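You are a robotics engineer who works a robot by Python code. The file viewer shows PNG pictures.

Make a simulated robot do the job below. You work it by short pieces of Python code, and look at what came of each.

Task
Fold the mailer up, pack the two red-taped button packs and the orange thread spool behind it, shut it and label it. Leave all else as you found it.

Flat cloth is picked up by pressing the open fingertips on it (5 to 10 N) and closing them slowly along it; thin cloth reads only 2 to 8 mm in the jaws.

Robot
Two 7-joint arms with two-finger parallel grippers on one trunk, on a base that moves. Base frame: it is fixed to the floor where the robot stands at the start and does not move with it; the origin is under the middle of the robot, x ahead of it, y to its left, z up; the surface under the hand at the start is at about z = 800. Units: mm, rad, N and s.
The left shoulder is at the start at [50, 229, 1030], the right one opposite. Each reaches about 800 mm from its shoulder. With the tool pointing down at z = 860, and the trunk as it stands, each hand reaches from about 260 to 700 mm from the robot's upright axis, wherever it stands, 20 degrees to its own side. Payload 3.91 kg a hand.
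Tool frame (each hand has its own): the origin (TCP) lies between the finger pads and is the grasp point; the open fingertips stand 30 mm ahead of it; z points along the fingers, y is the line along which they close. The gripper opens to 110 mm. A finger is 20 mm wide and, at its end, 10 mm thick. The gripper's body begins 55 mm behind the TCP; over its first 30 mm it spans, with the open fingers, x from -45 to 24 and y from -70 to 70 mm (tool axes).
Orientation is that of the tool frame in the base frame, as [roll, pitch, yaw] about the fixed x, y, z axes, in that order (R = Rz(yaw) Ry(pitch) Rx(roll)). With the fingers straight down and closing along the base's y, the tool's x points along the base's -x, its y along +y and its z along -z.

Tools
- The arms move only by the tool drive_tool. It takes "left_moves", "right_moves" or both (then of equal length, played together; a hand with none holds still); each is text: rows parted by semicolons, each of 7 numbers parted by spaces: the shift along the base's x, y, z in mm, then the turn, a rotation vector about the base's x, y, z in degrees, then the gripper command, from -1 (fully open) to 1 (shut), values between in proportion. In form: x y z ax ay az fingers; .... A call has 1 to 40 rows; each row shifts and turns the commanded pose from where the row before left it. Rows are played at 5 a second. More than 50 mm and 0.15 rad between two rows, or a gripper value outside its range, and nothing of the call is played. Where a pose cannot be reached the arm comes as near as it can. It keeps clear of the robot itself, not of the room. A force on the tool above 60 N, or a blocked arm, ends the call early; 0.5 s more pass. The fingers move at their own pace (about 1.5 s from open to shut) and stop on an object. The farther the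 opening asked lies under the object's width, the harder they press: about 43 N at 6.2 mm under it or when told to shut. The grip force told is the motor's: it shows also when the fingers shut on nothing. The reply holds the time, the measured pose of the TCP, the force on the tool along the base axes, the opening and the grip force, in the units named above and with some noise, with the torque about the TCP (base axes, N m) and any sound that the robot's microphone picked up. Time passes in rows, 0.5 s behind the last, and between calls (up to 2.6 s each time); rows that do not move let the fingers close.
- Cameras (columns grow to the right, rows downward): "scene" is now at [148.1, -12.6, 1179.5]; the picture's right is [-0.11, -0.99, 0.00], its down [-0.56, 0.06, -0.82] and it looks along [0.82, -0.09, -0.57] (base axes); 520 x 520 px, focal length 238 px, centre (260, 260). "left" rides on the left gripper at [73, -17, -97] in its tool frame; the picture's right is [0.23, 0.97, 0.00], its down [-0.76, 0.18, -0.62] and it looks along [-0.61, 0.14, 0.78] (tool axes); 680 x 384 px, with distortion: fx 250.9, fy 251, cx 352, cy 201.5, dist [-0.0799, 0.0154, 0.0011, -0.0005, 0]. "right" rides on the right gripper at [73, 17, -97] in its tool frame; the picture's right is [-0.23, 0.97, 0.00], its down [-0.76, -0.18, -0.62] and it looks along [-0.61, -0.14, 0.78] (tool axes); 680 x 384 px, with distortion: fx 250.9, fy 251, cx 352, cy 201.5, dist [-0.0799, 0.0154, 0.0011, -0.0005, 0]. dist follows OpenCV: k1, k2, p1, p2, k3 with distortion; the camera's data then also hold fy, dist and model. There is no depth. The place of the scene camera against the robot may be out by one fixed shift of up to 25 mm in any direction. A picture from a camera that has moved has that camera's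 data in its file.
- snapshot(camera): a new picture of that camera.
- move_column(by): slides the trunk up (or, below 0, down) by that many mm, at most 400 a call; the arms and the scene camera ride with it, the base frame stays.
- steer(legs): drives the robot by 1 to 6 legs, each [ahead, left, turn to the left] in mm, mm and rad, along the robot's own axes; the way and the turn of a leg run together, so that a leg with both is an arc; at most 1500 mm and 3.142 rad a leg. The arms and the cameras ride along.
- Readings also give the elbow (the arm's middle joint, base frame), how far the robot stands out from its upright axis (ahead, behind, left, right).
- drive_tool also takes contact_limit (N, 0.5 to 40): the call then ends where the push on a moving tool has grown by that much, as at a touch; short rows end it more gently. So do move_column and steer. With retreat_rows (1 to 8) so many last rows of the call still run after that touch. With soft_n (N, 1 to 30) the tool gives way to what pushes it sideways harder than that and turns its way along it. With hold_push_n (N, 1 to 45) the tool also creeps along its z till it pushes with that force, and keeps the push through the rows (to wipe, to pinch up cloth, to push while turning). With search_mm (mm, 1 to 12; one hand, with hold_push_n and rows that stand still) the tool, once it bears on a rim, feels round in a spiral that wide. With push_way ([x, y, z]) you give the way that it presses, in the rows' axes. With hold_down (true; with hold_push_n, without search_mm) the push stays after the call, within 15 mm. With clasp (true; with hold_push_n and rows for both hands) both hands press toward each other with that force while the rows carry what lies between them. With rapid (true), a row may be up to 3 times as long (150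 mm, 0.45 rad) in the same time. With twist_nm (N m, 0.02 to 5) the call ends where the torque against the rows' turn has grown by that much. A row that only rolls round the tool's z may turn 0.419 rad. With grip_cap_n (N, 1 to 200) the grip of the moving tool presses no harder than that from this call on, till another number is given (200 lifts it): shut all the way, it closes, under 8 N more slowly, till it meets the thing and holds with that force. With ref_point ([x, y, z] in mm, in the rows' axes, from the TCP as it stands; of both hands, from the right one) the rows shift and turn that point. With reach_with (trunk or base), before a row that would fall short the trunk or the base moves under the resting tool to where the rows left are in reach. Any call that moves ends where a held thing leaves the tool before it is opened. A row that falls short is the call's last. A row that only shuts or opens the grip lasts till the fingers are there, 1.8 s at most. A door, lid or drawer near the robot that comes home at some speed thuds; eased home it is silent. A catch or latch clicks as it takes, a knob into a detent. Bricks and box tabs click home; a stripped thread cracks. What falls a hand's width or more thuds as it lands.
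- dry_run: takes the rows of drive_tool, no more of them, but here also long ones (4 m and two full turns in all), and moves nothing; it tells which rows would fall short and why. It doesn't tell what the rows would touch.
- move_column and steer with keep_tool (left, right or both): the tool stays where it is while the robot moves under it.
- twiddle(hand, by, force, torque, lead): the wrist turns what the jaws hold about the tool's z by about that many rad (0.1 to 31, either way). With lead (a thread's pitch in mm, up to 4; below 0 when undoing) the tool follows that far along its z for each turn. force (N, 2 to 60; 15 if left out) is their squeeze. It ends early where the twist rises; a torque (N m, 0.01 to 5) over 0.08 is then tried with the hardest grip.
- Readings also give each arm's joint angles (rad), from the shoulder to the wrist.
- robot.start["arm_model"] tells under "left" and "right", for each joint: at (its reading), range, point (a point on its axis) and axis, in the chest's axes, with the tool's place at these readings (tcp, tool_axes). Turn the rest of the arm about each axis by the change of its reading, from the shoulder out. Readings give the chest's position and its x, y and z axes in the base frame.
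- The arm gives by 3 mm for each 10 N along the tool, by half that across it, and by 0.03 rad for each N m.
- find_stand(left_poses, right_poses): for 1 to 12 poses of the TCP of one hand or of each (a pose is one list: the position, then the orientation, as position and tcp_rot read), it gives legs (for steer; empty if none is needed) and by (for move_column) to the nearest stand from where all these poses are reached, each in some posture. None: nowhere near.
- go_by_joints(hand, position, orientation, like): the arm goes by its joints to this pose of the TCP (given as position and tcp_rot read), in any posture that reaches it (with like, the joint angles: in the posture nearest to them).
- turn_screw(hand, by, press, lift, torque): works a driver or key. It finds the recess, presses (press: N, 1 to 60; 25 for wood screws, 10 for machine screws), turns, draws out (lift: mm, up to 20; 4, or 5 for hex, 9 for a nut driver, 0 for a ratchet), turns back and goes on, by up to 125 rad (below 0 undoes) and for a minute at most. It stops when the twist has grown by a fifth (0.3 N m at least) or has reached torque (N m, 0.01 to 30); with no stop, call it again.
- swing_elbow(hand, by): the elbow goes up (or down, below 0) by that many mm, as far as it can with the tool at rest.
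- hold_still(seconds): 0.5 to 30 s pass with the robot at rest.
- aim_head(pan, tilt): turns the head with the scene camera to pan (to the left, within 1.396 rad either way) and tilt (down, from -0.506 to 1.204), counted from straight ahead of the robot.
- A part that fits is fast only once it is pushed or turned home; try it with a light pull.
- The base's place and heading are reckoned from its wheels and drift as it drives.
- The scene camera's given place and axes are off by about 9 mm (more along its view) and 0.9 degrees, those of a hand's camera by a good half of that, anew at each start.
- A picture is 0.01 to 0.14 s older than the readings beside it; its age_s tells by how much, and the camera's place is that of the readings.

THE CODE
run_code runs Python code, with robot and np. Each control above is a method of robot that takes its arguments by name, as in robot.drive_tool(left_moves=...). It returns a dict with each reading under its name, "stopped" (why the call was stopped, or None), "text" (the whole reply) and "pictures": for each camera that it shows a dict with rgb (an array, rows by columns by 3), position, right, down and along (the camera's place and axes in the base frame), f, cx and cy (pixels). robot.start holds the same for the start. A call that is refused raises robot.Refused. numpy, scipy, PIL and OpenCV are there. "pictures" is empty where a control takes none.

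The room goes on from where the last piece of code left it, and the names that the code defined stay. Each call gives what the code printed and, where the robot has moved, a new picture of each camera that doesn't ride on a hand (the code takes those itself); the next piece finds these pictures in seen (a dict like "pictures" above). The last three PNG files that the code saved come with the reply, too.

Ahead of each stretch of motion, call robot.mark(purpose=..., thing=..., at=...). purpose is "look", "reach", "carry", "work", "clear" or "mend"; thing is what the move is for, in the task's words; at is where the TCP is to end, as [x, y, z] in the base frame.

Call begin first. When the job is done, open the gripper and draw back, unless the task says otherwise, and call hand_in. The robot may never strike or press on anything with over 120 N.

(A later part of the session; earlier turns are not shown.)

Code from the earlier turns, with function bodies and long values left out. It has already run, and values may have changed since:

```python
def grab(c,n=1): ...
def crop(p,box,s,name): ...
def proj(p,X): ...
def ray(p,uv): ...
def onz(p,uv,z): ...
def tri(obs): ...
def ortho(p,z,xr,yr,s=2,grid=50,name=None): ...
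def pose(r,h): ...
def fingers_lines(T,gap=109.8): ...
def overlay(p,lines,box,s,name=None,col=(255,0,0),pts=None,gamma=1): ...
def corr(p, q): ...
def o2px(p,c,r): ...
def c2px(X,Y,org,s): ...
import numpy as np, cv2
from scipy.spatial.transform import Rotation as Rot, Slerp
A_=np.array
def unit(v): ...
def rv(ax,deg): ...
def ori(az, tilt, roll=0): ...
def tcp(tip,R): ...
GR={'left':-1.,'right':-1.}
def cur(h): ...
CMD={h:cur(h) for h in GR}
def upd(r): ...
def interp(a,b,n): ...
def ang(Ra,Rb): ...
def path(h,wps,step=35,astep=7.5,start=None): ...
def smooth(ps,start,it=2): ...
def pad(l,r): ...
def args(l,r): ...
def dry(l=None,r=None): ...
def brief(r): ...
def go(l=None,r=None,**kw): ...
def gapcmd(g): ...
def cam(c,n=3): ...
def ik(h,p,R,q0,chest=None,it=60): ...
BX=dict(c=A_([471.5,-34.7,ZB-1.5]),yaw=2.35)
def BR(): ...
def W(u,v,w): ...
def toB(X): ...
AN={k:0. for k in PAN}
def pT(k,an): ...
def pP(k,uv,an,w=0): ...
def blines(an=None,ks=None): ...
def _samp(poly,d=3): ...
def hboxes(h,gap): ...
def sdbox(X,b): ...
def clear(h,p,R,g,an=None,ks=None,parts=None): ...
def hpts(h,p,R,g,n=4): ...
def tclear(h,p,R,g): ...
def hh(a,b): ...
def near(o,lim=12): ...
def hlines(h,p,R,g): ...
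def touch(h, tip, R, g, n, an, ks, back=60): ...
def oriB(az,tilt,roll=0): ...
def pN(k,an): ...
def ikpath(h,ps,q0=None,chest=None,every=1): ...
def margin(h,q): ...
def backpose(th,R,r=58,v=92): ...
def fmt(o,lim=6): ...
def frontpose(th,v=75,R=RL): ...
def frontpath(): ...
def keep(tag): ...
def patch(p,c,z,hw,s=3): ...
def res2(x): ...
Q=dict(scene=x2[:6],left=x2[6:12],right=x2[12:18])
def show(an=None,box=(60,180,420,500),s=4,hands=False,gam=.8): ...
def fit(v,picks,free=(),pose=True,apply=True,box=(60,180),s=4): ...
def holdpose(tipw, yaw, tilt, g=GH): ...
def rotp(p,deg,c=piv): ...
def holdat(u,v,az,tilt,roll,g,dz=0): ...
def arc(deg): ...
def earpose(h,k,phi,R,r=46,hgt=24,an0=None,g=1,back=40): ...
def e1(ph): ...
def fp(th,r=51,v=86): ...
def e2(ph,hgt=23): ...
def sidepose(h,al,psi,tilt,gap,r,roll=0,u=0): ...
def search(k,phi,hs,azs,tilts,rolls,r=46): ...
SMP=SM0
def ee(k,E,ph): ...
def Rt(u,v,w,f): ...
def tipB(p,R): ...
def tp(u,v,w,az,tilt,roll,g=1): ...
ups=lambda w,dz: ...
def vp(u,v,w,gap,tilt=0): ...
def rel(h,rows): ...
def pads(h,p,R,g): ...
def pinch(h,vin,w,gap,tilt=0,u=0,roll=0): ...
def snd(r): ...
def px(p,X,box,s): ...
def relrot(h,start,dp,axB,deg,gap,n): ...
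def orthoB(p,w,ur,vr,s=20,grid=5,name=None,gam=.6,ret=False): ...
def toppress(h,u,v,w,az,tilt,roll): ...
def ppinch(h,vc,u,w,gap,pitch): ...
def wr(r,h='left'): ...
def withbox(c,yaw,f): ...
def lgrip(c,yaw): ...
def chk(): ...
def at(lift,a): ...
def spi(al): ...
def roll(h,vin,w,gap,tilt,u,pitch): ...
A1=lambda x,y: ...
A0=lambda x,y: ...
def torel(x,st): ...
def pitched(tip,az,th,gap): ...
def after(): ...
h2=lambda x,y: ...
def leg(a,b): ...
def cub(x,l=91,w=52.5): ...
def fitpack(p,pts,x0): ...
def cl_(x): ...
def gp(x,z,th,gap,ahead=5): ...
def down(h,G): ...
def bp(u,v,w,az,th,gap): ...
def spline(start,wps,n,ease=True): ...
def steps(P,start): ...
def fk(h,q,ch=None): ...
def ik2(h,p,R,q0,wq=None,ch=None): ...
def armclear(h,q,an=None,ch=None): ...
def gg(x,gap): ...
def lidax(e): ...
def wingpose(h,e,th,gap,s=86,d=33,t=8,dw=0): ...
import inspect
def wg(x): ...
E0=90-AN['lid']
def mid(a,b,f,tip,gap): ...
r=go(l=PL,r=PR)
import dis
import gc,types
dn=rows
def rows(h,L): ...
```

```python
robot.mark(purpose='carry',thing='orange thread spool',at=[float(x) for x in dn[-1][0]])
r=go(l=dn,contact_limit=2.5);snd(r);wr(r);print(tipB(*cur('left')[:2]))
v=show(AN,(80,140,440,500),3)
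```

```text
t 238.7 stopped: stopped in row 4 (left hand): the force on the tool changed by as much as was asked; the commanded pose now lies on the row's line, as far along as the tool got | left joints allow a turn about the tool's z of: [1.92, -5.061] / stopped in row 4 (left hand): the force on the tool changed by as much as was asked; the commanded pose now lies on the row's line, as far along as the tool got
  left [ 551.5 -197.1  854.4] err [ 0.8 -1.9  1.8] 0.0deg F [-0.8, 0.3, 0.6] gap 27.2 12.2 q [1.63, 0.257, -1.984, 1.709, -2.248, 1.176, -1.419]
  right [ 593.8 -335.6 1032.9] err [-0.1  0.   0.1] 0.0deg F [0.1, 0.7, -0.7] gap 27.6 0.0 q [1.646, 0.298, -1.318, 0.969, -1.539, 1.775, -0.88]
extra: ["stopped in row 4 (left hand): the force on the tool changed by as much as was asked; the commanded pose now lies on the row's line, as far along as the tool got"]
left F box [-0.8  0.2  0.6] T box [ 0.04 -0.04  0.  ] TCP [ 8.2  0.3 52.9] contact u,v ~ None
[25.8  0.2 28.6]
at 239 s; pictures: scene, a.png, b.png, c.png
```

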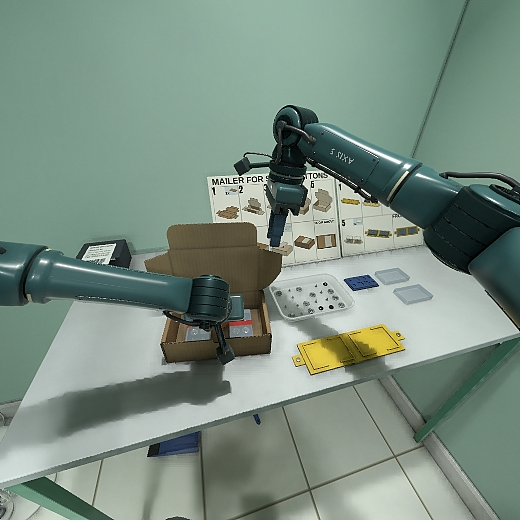

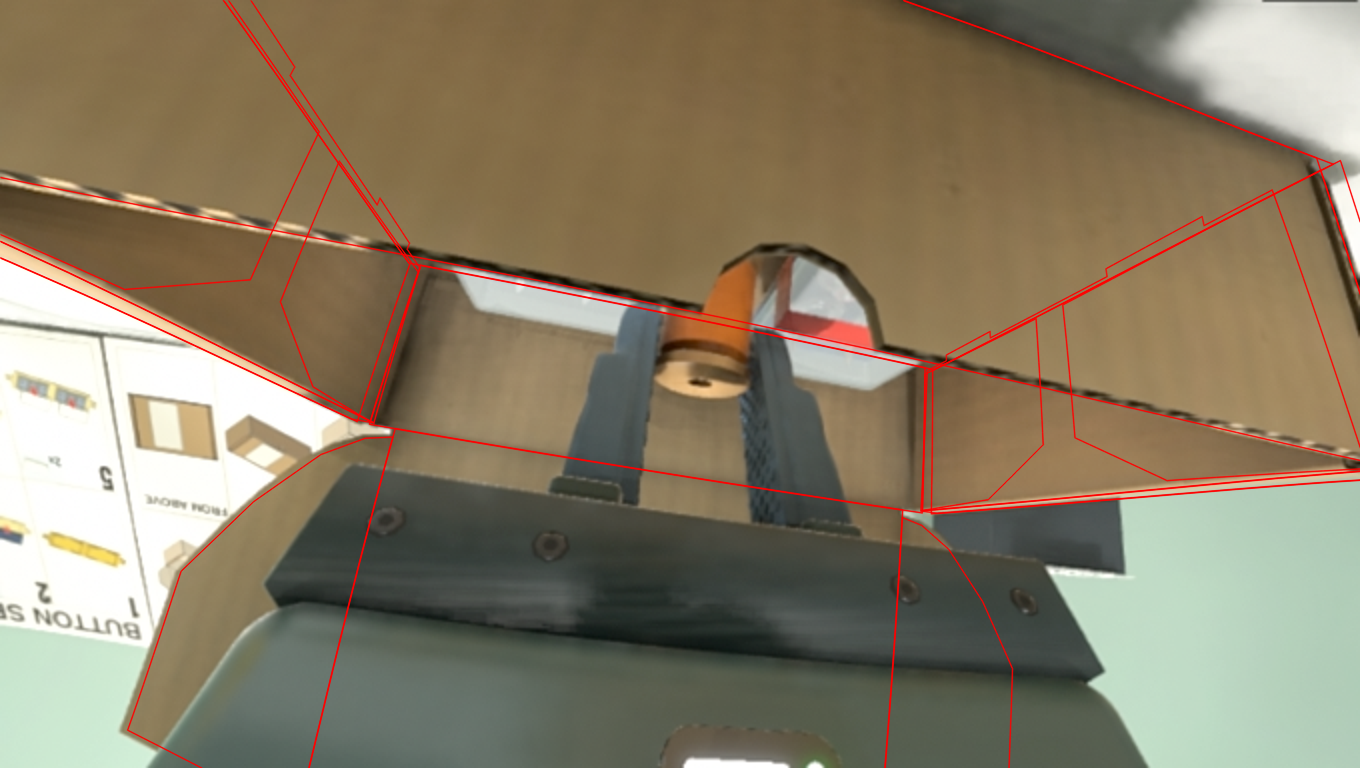

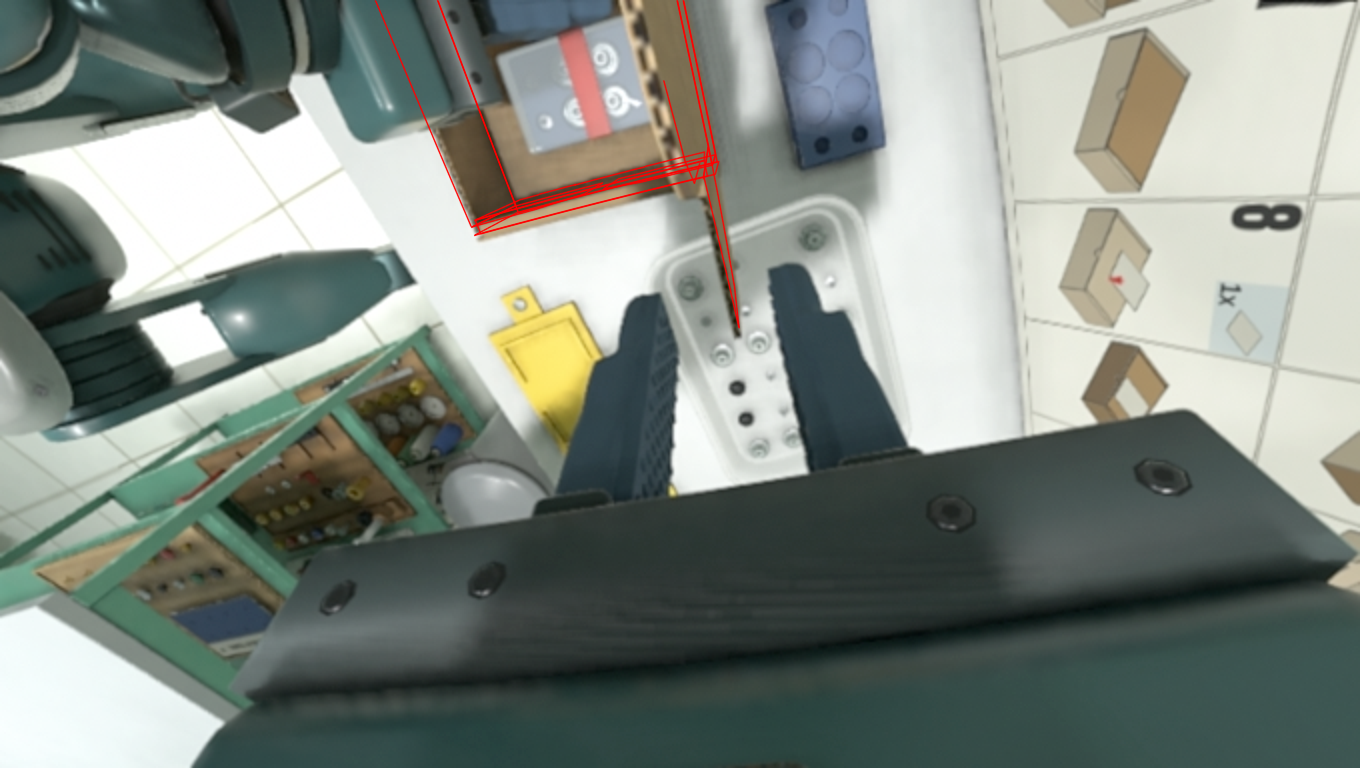

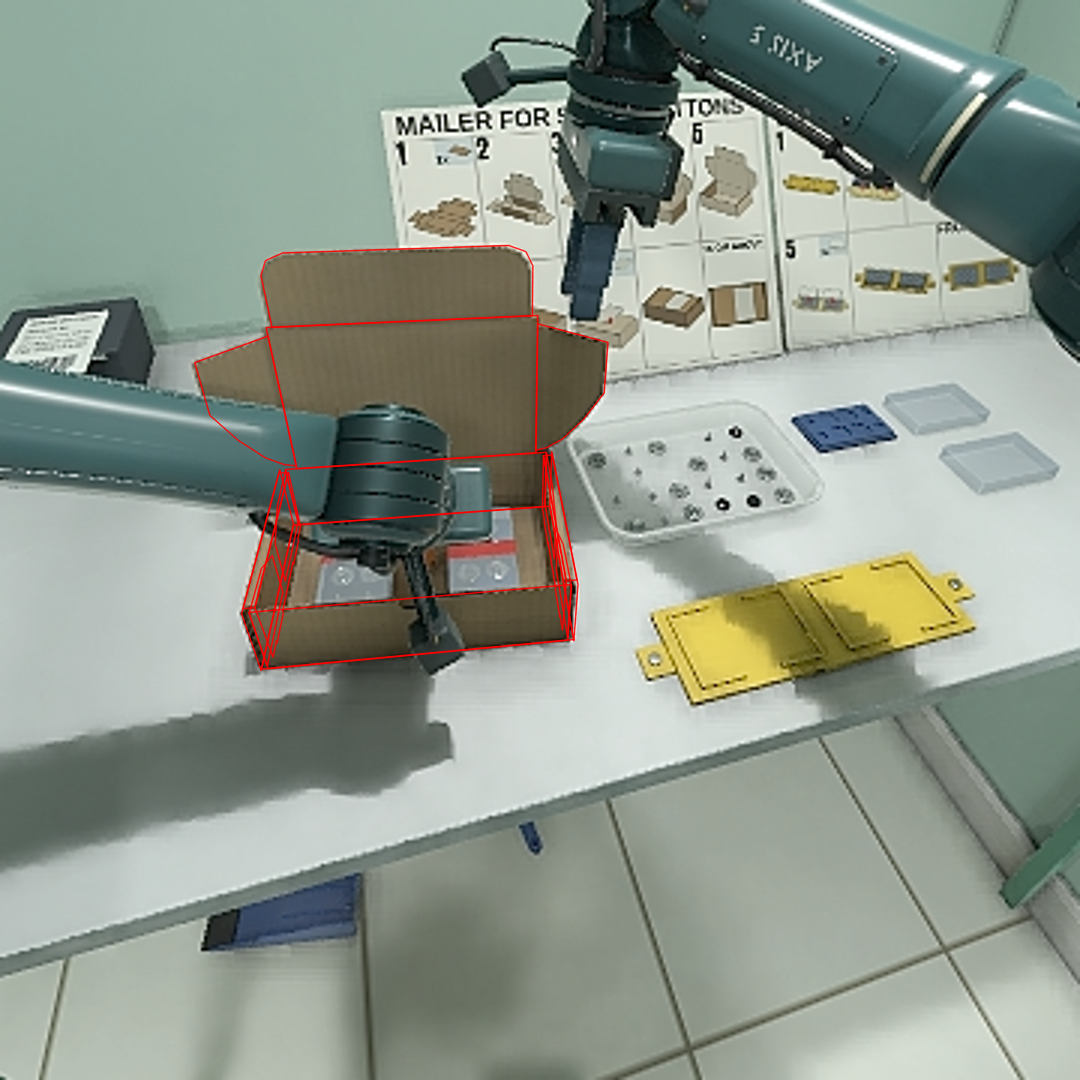

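```python
SL=(*CMD['left'][:2],gapcmd(36))
preL=wingpose('left',E0,0,28,s=140)
up=bp(16,0,66,0,36,36)
wl=[up,mid(up,preL,.2,(2,35,115),36),mid(up,preL,.55,(5,95,178),28),mid(up,preL,.85,(40,127,207),28),preL]
PL0=rel('left',[(0,0,0,36),(0,0,0,36),(-1,0,5,36),(-3,0,15,36)])
PL=PL0+spline(PL0[-1],wl,16)
print(steps(PL,SL))
q=r['left_joint angles'];Rn=(*CMD['right'][:2],GR['right'])
for p in PL:
    q,e=ik2('left',p[0],p[1],q)
    print(tipB(*p[:2]),fmt(clear('left',p[0],p[1],36),25),armclear('left',q)[0],round(e,1),q.round(2),hh(p,Rn))
print(dry(l=PL))
```

```text
(np.float64(20.9), np.float64(8.1))
[25.8  0.2 28.6] {'front': (24.2, 'cam')} 97 0.0 [ 1.63  0.25 -1.98  1.7  -2.25  1.18 -1.42] 90.5
[25.8  0.2 28.6] {'front': (24.2, 'cam')} 97 0.0 [ 1.63  0.25 -1.98  1.7  -2.25  1.18 -1.42] 90.5
[24.8  0.2 33.6] {} 98 0.0 [ 1.64  0.26 -1.98  1.71 -2.24  1.18 -1.42] 88.9
[21.8  0.2 48.6] {} 102 0.0 [ 1.68  0.26 -1.98  1.74 -2.2   1.19 -1.42] 83.8
[15.8  0.1 67.2] {} 109 0.0 [ 1.73  0.27 -1.97  1.78 -2.16  1.21 -1.41] 79.3
[12.7  4.  81.6] {} 111 0.0 [ 1.77  0.28 -1.97  1.8  -2.11  1.22 -1.4 ] 76.4
[ 8.6 13.6 94.4] {} 110 0.0 [ 1.82  0.3  -1.96  1.81 -2.02  1.23 -1.35] 80.4
[  4.3  26.6 106.4] {} 108 0.0 [ 1.86  0.32 -1.96  1.81 -1.92  1.24 -1.3 ] 92.9
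[  1.1  39.  119.8] {} 105 0.0 [ 1.9   0.35 -1.96  1.81 -1.82  1.26 -1.25] 91.8
[ -0.4  52.1 134.6] {} 102 0.0 [ 1.94  0.38 -1.95  1.79 -1.72  1.27 -1.22] 84.8
[ -0.2  66.2 149.3] {} 99 0.0 [ 1.98  0.41 -1.95  1.76 -1.62  1.29 -1.19] 85.9
[  1.5  80.  163.2] {} 97 0.0 [ 2.01  0.44 -1.95  1.72 -1.52  1.31 -1.17] 92.3
[  4.2  92.2 175.2] {} 96 0.0 [ 2.03  0.46 -1.94  1.67 -1.43  1.34 -1.14] 91.1
[  8.7 103.1 185.9] {} 96 0.0 [ 2.04  0.48 -1.94  1.6  -1.35  1.37 -1.11] 92.8
[ 17.1 114.3 196.3] {} 97 0.0 [ 2.04  0.49 -1.94  1.51 -1.27  1.4  -1.09] 87.0
[ 27.7 122.9 203.9] {} 99 0.0 [ 2.03  0.48 -1.94  1.41 -1.2   1.43 -1.07] 71.3
[ 38.8 126.9 207. ] {} 99 0.0 [ 2.01  0.46 -1.94  1.3  -1.14  1.46 -1.04] 66.1
[ 50.1 127.7 206.5] {} 96 0.0 [ 1.99  0.43 -1.94  1.2  -1.1   1.48 -1.02] 70.5
[ 61.2 128.6 204.6] {} 94 0.0 [ 1.96  0.41 -1.94  1.11 -1.06  1.5  -1.  ] 77.3
[ 70.8 129.3 201.7] {} 93 0.0 [ 1.94  0.38 -1.94  1.02 -1.03  1.51 -0.99] 83.5
every row is in reach
every row is in reach
at 239 s; pictures: scene
```

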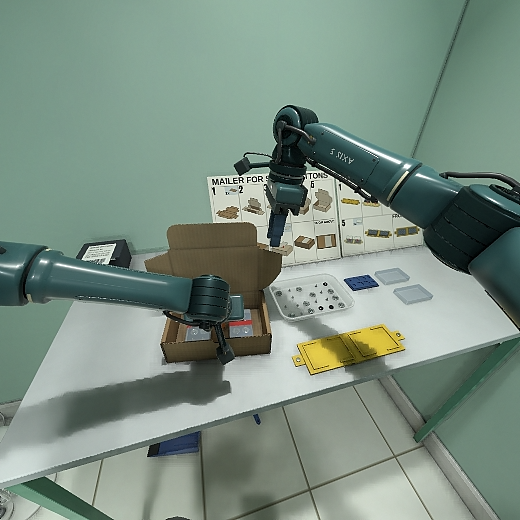

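```python
robot.mark(purpose='clear',thing='orange thread spool',at=[float(x) for x in PL[4][0]])
r=go(l=PL[1:5]);snd(r)
if r['stopped'] is None:
    robot.mark(purpose='reach',thing="mailer lid's side flaps",at=[float(x) for x in PL[-1][0]])
    r=go(l=PL[5:]);snd(r)
print(tipB(*cur('left')[:2]),tipB(*cur('right')[:2]))
v=show(AN,(80,140,440,500),3)
```

```text
t 240.2 stopped: None | left joints allow a turn about the tool's z of: [1.92, -5.061]
  left [ 541.6 -196.4  891.6] err [ 0.1 -0.6 -1.3] 0.4deg F [1.1, 1.0, 0.1] gap 36.1 0.0 q [1.7, 0.279, -1.943, 1.787, -2.192, 1.236, -1.421]
  right [ 594.  -335.6 1032.8] err [0.1 0.  0. ] 0.0deg F [0.9, -0.4, 0.8] gap 27.6 0.1 q [1.646, 0.298, -1.318, 0.969, -1.539, 1.775, -0.88]
extra: []
t 243.7 stopped: None | left joints allow a turn about the tool's z of: [2.094, -4.014]
  left [ 631.   -75.3 1030.4] err [-2.7 -0.7 -2.5] 0.2deg F [-0.4, 0.8, 0.5] gap 27.6 0.1 q [1.765, 0.417, -1.578, 1.035, -1.326, 1.66, -0.923]
  right [ 593.9 -335.5 1033. ] err [0.  0.1 0.2] 0.0deg F [0.0, 0.3, 0.2] gap 27.6 0.0 q [1.646, 0.298, -1.318, 0.969, -1.539, 1.775, -0.88]
extra: []
[ 68.2 128.2 199.2] [  69.5 -126.3  201.8]
at 244 s; pictures: scene, a.png, b.png, c.png
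```

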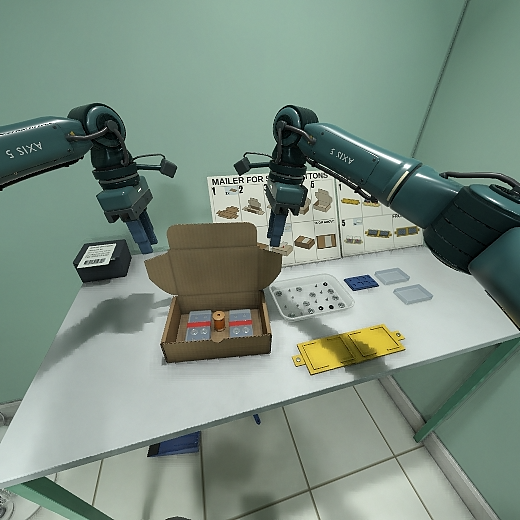

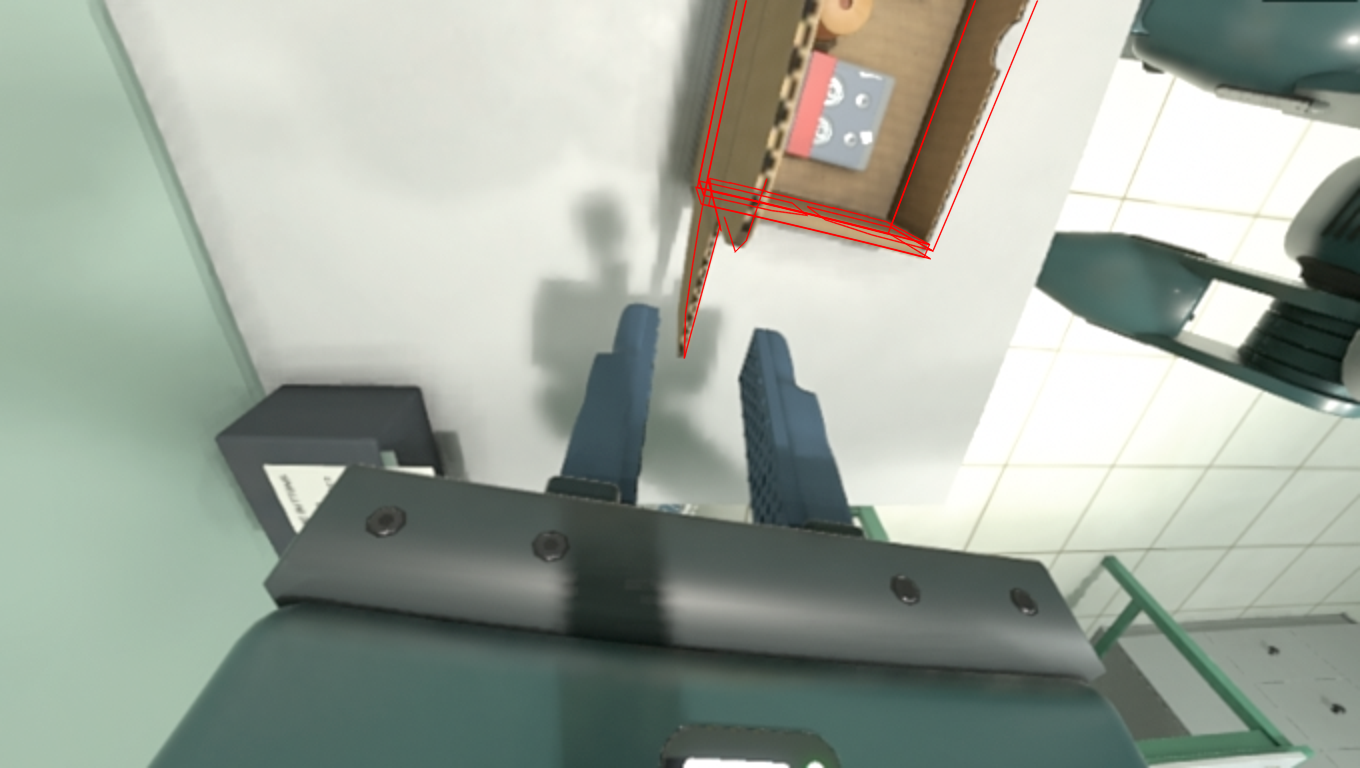

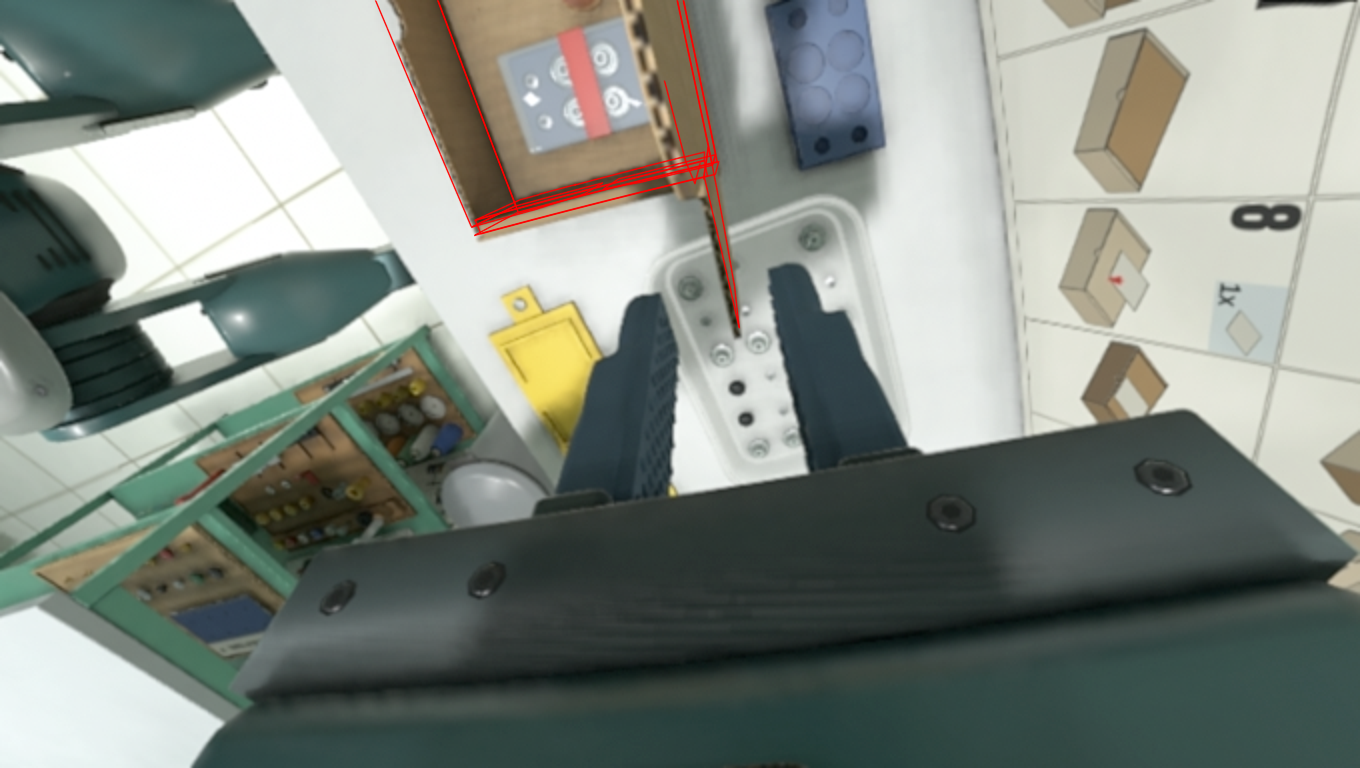

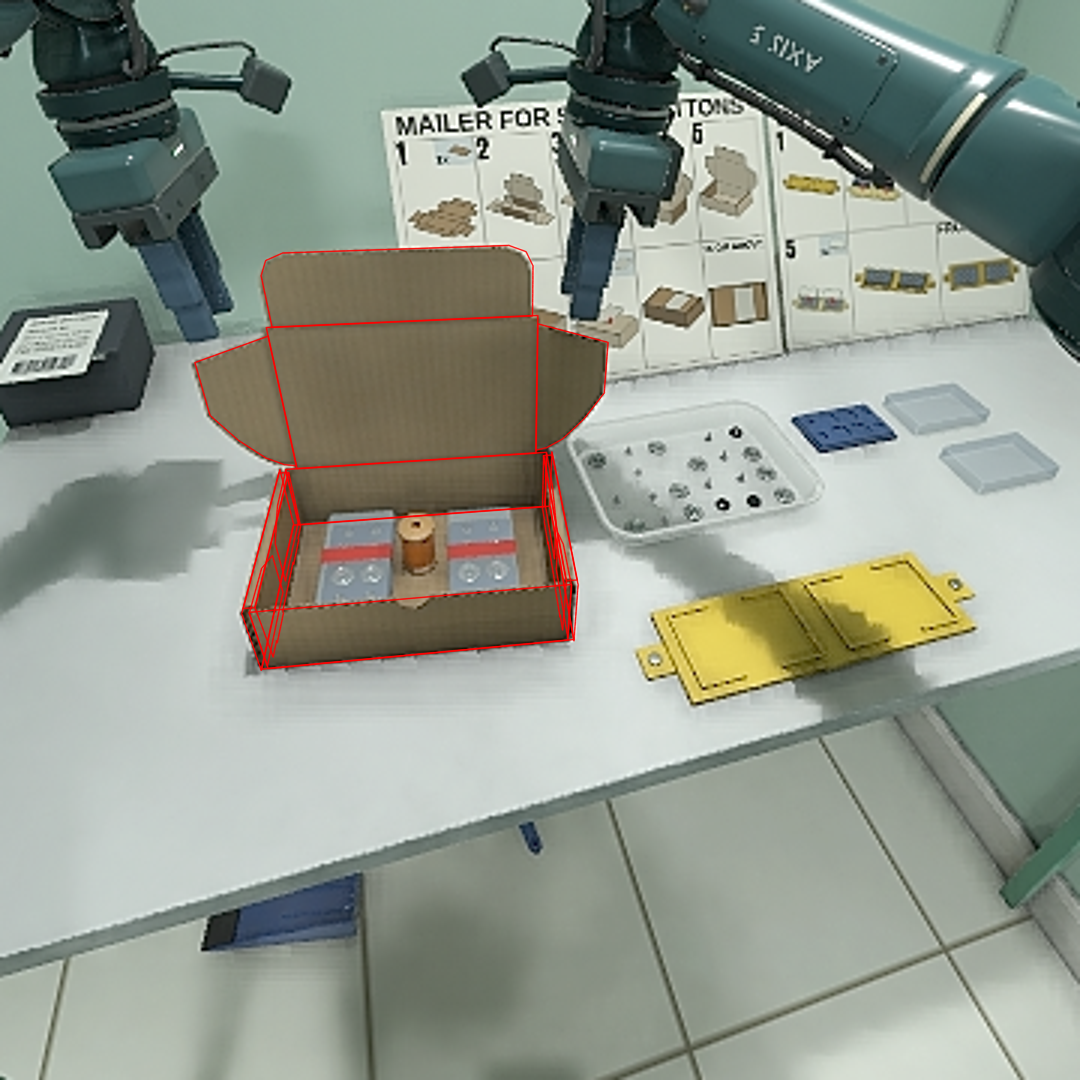

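```python
S2=corr(v['S'],Q['scene']);LE=corr(v['L'],Q['left']);RE=corr(v['R'],Q['right'])
overlay(LE,blines(AN),(310,70,490,200),7,'a.png',gamma=.8)
overlay(RE,blines(AN),(220,50,400,180),7,'b.png',gamma=.8)
def prof(n1=13,n2=6,e1=44,th1=95):
    out=[]
    N=n1+n2
    for i in range(1,N+1):
        th=th1*min(1,i/n1)
        x=max(0,(i-7)/(N-7));e=E0-(E0-e1)*(x**1.5*(1-.0))
        out.append((e,th))
    return out
PF=prof()
print(np.round(PF,1).tolist())
for h in('left','right'):
    q=r[h+'_joint angles']
    for e,th in [(E0,0)]+PF[2::2]:
        p=wingpose(h,e,th,0);q,er=ik2(h,p[0],p[1],q)
        an={**AN,'lid':90-e,'wingL':th,'wingR':th}
        print(h,round(e),round(th),tipB(*p[:2]),fmt(clear(h,p[0],p[1],2,an),15),round(er,1),q.round(2),hh(wingpose('left',e,th,0),wingpose('right',e,th,0)))
```

```text
[[91.6, 7.3], [91.6, 14.6], [91.6, 21.9], [91.6, 29.2], [91.6, 36.5], [91.6, 43.8], [91.6, 51.2], [90.5, 58.5], [88.4, 65.8], [85.7, 73.1], [82.5, 80.4], [78.8, 87.7], [74.8, 95.0], [70.4, 95.0], [65.7, 95.0], [60.7, 95.0], [55.4, 95.0], [49.8, 95.0], [44.0, 95.0]]
left 92 0 [ 69.2 129.3 147.8] {'tuck': (14.5, 'cam'), 'wingL': (8.5, 'fin+')} 0.0 [ 1.67  0.44 -1.58  1.09 -1.38  1.58 -0.91] 86.6
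left 92 22 [ 56.9 126.9 148.1] {'tuck': (14.4, 'cam'), 'wingL': (8.6, 'fin+')} 0.0 [ 1.68  0.5  -1.58  1.24 -1.42  1.53 -0.44] 89.1
left 92 37 [ 49.6 122.8 148.3] {'tuck': (14.5, 'cam'), 'wingL': (8.8, 'fin+')} 0.0 [ 1.68  0.52 -1.58  1.32 -1.45  1.52 -0.13] 99.1
left 92 51 [ 43.5 117.  148.5] {'wingL': (9.0, 'fin+')} 0.0 [ 1.69  0.52 -1.58  1.37 -1.49  1.51  0.18] 111.4
left 88 66 [ 34.3 109.8 146.9] {'wingL': (9.3, 'fin+')} 0.0 [ 1.69  0.55 -1.59  1.5  -1.57  1.49  0.54] 93.2
left 82 80 [ 23.3 101.8 142.8] {'wingL': (9.7, 'fin+')} 0.0 [ 1.68  0.57 -1.59  1.65 -1.71  1.46  0.93] 73.4
left 75 95 [ 12.5  93.4 136.2] {'wingL': (9.9, 'fin-')} 0.0 [ 1.65  0.59 -1.59  1.81 -1.89  1.46  1.34] 48.4
left 66 95 [  1.4  93.4 126.7] {'wingL': (9.9, 'fin-')} 0.0 [ 1.59  0.63 -1.6   1.98 -2.12  1.45  1.49] 48.4
left 55 95 [ -9.1  93.4 113.9] {'wingL': (9.8, 'fin-')} 0.0 [ 1.48  0.66 -1.61  2.13 -2.42  1.49  1.62] 48.4
left 44 95 [-17.9  93.4  97.9] {'wingL': (9.8, 'fin-')} 0.0 [ 1.32  0.67 -1.63  2.22 -2.81  1.55  1.7 ] 48.4
right 92 0 [  69.2 -129.3  147.8] {'tuck': (14.5, 'cam'), 'wingR': (8.5, 'fin-')} 0.0 [ 1.54  0.33 -1.32  1.03 -1.59  1.69 -0.87] 86.6
right 92 22 [  56.9 -126.9  148.1] {'tuck': (14.4, 'cam'), 'wingR': (8.6, 'fin-')} 0.0 [ 1.53  0.39 -1.32  1.19 -1.62  1.66 -0.4 ] 89.1
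right 92 37 [  49.6 -122.8  148.3] {'tuck': (14.5, 'cam'), 'wingR': (8.8, 'fin-')} 0.0 [ 1.53  0.41 -1.32  1.27 -1.64  1.66 -0.09] 99.1
right 92 51 [  43.5 -117.   148.5] {'wingR': (9.0, 'fin-')} 0.0 [ 1.52  0.41 -1.32  1.32 -1.68  1.66  0.21] 111.4
right 88 66 [  34.3 -109.8  146.9] {'wingR': (9.3, 'fin-')} 0.0 [ 1.51  0.43 -1.33  1.44 -1.75  1.65  0.55] 93.2
right 82 80 [  23.3 -101.8  142.8] {'wingR': (9.7, 'fin-')} 0.0 [ 1.48  0.45 -1.33  1.6  -1.88  1.63  0.92] 73.4
right 75 95 [ 12.5 -93.4 136.2] {'wingR': (9.9, 'fin+')} 0.0 [ 1.44  0.46 -1.33  1.75 -2.05  1.64  1.3 ] 48.4
right 66 95 [  1.4 -93.4 126.7] {'wingR': (9.9, 'fin+')} 0.0 [ 1.36  0.5  -1.34  1.92 -2.26  1.64  1.4 ] 48.4
right 55 95 [ -9.1 -93.4 113.9] {'wingR': (9.8, 'fin+')} 0.0 [ 1.24  0.53 -1.36  2.07 -2.54  1.65  1.48] 48.4
right 44 95 [-17.9 -93.4  97.9] {'wingR': (9.8, 'fin+')} 0.0 [ 1.2   0.55 -1.52  2.16 -2.85  1.63  1.62] 48.4
at 244 s; pictures: a.png, b.png
```

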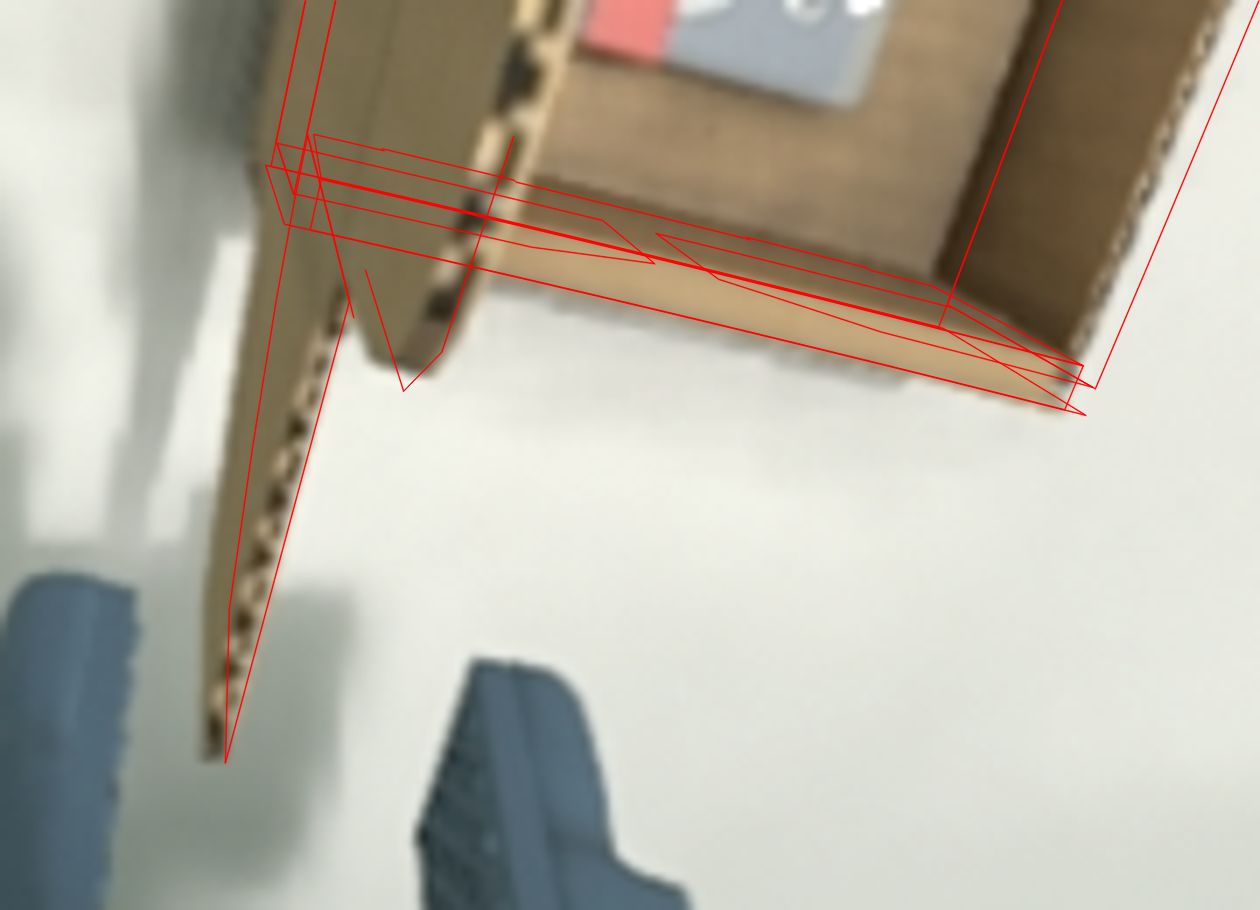

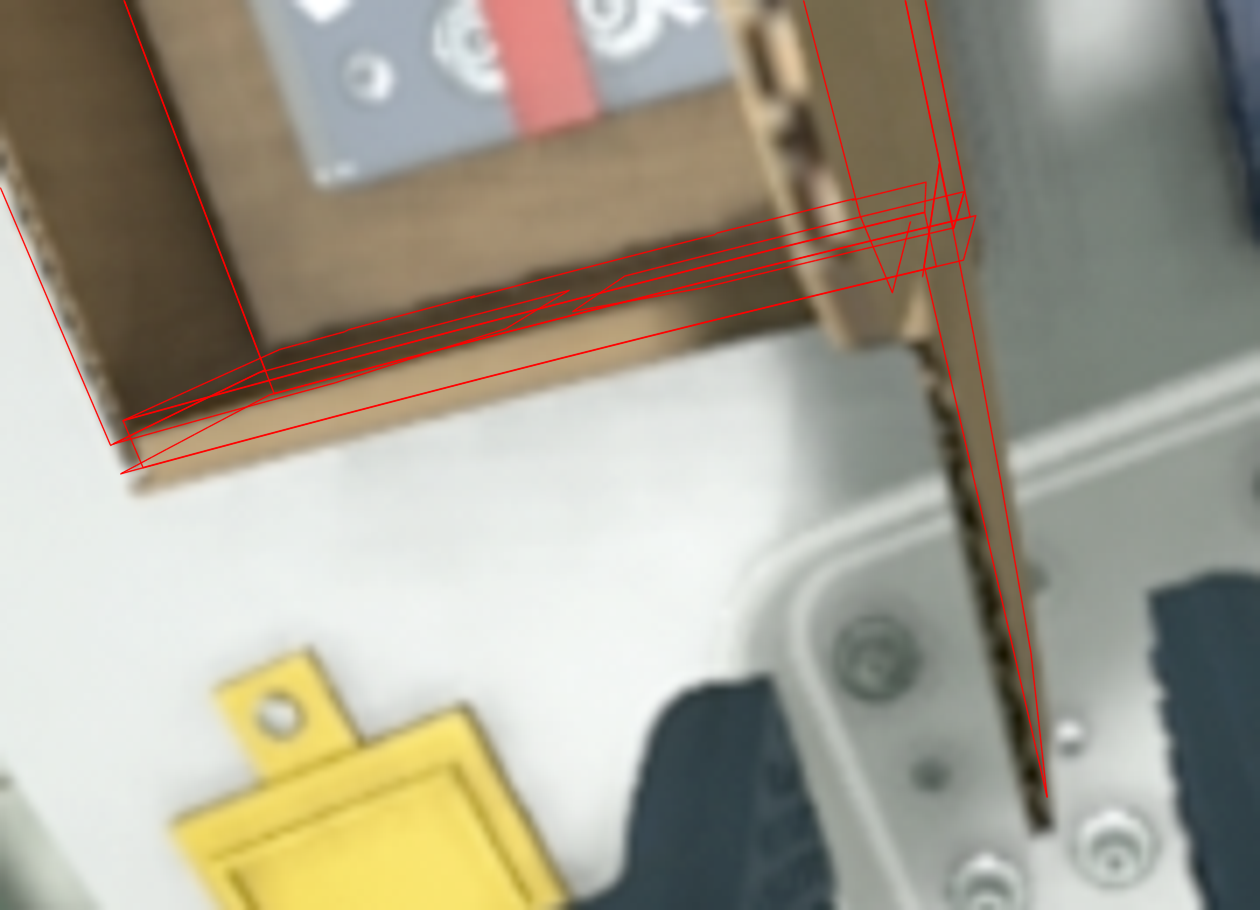

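```python
print([k for k in SMP], {k:(np.round(SMP[k].min(0)),np.round(SMP[k].max(0))) for k in ('wingL','wingR','front','topL','lid','tuck')})
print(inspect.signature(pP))
for k,uv in [('wingL',(104,54)),('wingL',(54,104)),('wingR',(104,54)),('wingR',(54,104))]:
    print(k,uv,toB(pP(k,[uv],AN,1)[0]).round(1))
for k in ('wingL','wingR','front','topL','topR','lid','tuck'):
    X=A_([toB(x) for x in pP(k,SMP[k],AN)]);print(k,X.min(0).round(1),X.max(0).round(1))
```

```text
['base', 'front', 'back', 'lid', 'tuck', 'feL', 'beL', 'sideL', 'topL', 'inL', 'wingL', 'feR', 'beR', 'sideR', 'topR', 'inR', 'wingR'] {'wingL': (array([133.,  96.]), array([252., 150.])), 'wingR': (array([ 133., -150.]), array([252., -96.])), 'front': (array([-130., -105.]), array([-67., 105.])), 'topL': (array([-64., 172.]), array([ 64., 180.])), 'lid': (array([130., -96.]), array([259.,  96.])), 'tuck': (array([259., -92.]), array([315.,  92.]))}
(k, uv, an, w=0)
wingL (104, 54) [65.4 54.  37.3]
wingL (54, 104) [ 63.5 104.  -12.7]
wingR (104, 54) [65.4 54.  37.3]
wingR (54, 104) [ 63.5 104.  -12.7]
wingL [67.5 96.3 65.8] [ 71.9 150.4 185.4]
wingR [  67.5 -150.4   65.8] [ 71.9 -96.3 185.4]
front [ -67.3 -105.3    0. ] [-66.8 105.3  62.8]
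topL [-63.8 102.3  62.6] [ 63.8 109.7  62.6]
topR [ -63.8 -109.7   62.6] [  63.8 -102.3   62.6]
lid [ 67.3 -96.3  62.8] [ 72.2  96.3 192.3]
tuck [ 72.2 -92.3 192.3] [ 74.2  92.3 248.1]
at 244 s; pictures: none, as the robot has not moved
```

```python
def obs(p,px,o,s,w):
    return toB(onz(p,c2px(*px,o,s),801.5+w))
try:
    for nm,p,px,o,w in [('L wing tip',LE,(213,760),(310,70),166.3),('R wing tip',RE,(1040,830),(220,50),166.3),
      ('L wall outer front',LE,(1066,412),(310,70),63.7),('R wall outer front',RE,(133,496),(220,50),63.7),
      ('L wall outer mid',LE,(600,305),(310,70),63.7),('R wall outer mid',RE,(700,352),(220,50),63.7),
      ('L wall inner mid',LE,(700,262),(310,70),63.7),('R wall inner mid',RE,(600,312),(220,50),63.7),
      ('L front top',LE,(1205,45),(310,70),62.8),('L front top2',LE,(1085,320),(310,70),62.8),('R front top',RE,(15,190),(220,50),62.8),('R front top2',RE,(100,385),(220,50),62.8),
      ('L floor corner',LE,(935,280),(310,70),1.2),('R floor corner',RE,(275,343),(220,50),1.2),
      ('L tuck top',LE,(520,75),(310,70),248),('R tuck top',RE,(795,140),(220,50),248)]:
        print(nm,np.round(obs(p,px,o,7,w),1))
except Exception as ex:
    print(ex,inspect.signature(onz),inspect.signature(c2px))
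```

```text
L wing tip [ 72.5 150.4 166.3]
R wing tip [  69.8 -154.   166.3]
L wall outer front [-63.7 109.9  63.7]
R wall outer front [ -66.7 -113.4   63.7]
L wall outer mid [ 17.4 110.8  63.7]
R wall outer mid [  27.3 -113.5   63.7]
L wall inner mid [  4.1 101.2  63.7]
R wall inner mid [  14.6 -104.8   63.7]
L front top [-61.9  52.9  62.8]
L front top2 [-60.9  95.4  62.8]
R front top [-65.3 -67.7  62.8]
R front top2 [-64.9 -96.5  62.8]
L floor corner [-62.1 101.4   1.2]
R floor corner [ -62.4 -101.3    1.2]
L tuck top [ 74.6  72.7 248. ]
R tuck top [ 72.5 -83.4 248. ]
at 244 s; pictures: none, as the robot has not moved
```

```python
BX['c']=BX['c']+BR()@A_([1.5,-1.6,0]);BX['yaw']-=0.4;AN['lid']=-1.3;E0=91.3
for h in('left','right'): CMD[h]=cur(h)[:2]
def wp(h,e,th,gap,**k):
    p=wingpose(h,e,th,gap,**k);return (p[0]+BR()@A_([0,.6 if h=='left' else -.6,0]),p[1],p[2])
A={h:[wp(h,E0,0,g_,s=s_) for s_,g_ in((128,28),(110,24),(95,20),(87,16))] for h in('left','right')}
PF=prof(e1=45)
B={h:[wp(h,e,th,0,dw=-1.5*(E0-e)/46) for e,th in PF] for h in('left','right')}
print(steps(A['left']+B['left'],(*CMD['left'],0)),steps(A['right']+B['right'],(*CMD['right'],0)))
print(dry(l=A['left']+B['left'],r=A['right']+B['right']))
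```

```text
(np.float64(18.0), np.float64(8.3)) (np.float64(18.0), np.float64(8.3))
every row is in reach
every row is in reach
at 244 s; pictures: scene
```

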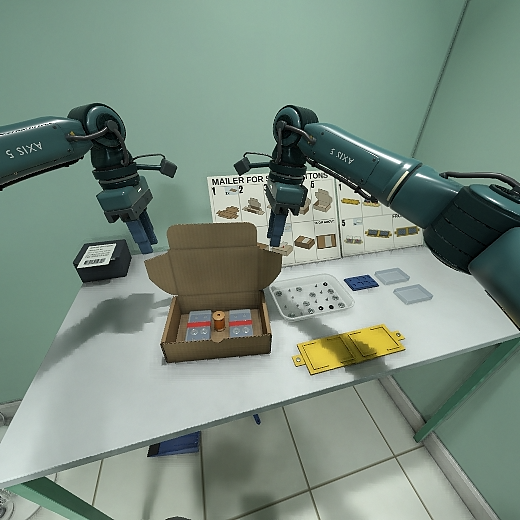

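```python
HU,HW=67.3,62.6
def lidpt(e,s,n,v):
    S,N=lidax(e);return A_([HU,0,HW])+s*S+n*N+A_([0,v,0.])
def tuckpose(e,phi,gap,r_=32,vt=76,opt=1,a=0,n=0):
    S,N=lidax(e);V=A_([0,1.,0]);f=np.radians(phi);a=np.radians(a)
    T=np.cos(f)*S-np.sin(f)*N;O=np.sin(f)*S+np.cos(f)*N
    z=-(np.cos(a)*V+np.sin(a)*T);x=opt*(np.cos(a)*T-np.sin(a)*V)
    R=BR()@np.stack([x,np.cross(z,x),z],1)
    return (tcp(W(*(lidpt(e,129.6,0,vt)+r_*T+n*O)),R),R,gapcmd(gap))
e1=45
qL=[1.32,0.67,-1.63,2.22,-2.81,1.55,1.7]
for opt in(1,-1):
  for a in(0,25):
    print('opt',opt,'a',a)
    st=wp('left',e1,95,14,s=128);q,_=ik2('left',st[0],st[1],qL)
    P=spline(st,[tuckpose(e1,0,24,vt=115,opt=opt,a=a)],14)
    for p in P: q,er=ik2('left',p[0],p[1],q)
    print(q.round(2),round(er,1))
    for phi in(0,15,30,45,60,75,90):
        p=tuckpose(e1,phi,0,opt=opt,a=a);q,er=ik2('left',p[0],p[1],q)
        an={**AN,'lid':90-e1,'wingL':88,'wingR':88,'tuck':phi}
        if phi%45==0: print(' ',phi,q.round(2),round(er,1),fmt(clear('left',p[0],p[1],2,an),20),tclear('left',p[0],p[1],2),fk('left',q)[0][3].round())
```

```text
opt 1 a 0
[ 0.45  0.54 -0.16  1.58 -1.03  1.43 -1.98] 0.0
  0 [ 0.45  0.44 -0.17  1.63 -1.13  1.39 -1.93] 0.0 {'tuck': (11.6, 'fin+')} 100.6 [276. 189. 871.]
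  45 [ 0.39  0.44 -0.17  1.63 -1.14  1.39 -2.76] 0.0 {'tuck': (11.8, 'fin+'), 'wingL': (13.0, 'tip-')} 91.7 [262. 191. 863.]
  90 [ 0.37  0.15  0.11  1.82 -1.57  1.65 -2.99] 83.9 {'tuck': (12.5, 'fin+'), 'wingL': (-5.2, 'tip-')} 55.3 [253. 113. 838.]
opt 1 a 25
[ 0.48  0.95 -0.42  1.96 -1.2   0.9  -1.67] 0.0
  0 [ 0.5   0.82 -0.43  1.99 -1.38  0.92 -1.54] 0.0 {'tuck': (10.3, 'fin+')} 129.7 [271. 283. 934.]
  45 [ 0.22  0.83 -0.42  2.01 -1.04  0.55 -2.76] 0.0 {'tuck': (10.8, 'fin+'), 'wingL': (19.3, 'tip-')} 91.7 [216. 293. 909.]
  90 [ 0.09  0.38 -0.1   2.05 -1.57  0.87 -2.99] 89.1 {'tuck': (11.6, 'fin+'), 'wingL': (-5.0, 'tip-')} -13.7 [180. 187. 830.]
opt -1 a 0
[ 1.27  1.05 -1.59  1.58  0.01  1.04  0.46] 0.0
  0 [ 1.27  0.98 -1.59  1.63  0.01  0.93  0.46] 0.0 {'tuck': (11.6, 'fin-')} 77.3 [ 333.  300. 1059.]
  45 [ 1.21  0.99 -1.59  1.63  0.01  0.93 -0.38] 0.0 {'tuck': (11.8, 'fin-'), 'wingL': (13.0, 'tip+')} 91.7 [ 329.  301. 1050.]
  90 [ 1.17  0.94 -1.59  1.55  0.01  0.96 -1.21] 0.0 {'tuck': (12.5, 'fin-'), 'wingL': (-5.2, 'tip+')} 55.3 [ 335.  291. 1038.]
opt -1 a 25
[ 1.38  1.23 -1.59  1.96 -0.47  0.52  0.96] 0.0
  0 [ 1.38  1.15 -1.59  1.99 -0.59  0.42  1.09] 0.0 {'tuck': (10.3, 'fin-')} 116.3 [ 301.  332. 1089.]
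  45 [ 1.09  1.16 -1.56  2.01  0.54  0.37 -0.94] 0.0 {'tuck': (10.8, 'fin-'), 'wingL': (19.3, 'tip+')} 91.7 [ 285.  337. 1051.]
  90 [ 0.95  0.97 -1.56  1.68  0.57  0.86 -1.78] 0.0 {'tuck': (11.6, 'fin-'), 'wingL': (-5.0, 'tip+')} -13.7 [ 309.  301. 1005.]
at 244 s; pictures: none, as the robot has not moved
```

```python
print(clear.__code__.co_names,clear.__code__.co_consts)
dis.dis(clear)
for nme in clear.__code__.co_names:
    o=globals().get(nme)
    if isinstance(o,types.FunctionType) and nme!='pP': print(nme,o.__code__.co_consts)
```

```text
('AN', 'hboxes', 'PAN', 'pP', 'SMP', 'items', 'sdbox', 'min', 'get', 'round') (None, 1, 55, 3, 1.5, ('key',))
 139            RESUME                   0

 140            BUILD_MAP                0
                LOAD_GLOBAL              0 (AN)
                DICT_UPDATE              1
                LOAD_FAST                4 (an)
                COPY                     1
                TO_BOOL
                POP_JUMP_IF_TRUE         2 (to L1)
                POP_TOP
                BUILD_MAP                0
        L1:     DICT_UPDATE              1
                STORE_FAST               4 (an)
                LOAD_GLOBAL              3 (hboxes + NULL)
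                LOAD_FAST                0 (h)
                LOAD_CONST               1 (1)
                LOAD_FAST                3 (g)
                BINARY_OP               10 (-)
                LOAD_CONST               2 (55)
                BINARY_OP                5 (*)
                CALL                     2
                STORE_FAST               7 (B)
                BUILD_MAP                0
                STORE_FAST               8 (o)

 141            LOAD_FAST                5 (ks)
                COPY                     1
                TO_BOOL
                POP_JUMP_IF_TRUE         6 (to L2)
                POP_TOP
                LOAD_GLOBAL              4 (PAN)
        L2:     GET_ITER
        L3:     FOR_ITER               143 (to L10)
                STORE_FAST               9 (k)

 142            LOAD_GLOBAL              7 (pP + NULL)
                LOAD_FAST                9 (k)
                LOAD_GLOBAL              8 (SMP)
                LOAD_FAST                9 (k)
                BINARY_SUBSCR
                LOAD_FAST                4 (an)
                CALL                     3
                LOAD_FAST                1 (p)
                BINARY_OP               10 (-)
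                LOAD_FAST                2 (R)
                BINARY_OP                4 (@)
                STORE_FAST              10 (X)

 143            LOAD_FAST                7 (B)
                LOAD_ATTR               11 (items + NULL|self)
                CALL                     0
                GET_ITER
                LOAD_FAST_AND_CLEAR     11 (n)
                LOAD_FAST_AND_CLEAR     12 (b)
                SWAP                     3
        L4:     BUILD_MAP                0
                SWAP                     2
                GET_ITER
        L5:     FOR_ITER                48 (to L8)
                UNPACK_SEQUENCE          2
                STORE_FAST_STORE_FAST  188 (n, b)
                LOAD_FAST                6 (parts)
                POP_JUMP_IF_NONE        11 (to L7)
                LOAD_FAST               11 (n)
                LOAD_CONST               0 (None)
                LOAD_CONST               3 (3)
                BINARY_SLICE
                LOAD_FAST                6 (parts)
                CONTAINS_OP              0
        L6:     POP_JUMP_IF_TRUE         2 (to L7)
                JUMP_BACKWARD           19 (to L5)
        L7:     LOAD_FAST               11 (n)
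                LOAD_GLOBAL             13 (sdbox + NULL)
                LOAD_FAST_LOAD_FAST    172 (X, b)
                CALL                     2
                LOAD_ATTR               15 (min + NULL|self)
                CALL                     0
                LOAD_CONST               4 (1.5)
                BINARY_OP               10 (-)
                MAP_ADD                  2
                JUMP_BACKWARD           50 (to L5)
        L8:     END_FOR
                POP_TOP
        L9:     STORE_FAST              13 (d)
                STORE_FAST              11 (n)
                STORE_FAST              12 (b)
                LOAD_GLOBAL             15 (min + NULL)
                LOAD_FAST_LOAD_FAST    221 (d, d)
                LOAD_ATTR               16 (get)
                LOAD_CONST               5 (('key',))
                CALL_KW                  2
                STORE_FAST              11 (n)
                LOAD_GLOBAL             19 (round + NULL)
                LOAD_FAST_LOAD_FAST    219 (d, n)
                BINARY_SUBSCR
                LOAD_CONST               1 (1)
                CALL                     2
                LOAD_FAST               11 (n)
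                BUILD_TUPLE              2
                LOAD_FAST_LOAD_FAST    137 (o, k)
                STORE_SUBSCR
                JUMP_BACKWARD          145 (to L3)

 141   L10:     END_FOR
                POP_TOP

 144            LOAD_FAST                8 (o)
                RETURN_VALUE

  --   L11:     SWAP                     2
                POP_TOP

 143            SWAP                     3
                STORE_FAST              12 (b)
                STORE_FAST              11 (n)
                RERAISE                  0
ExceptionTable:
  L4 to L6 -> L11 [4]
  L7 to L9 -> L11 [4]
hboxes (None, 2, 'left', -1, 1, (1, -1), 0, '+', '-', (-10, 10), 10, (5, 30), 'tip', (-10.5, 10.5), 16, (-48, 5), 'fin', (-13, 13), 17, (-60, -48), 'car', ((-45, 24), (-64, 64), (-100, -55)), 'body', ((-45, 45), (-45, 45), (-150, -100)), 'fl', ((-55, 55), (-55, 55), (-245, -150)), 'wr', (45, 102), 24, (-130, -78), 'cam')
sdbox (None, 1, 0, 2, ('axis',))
at 244 s; pictures: none, as the robot has not moved
```

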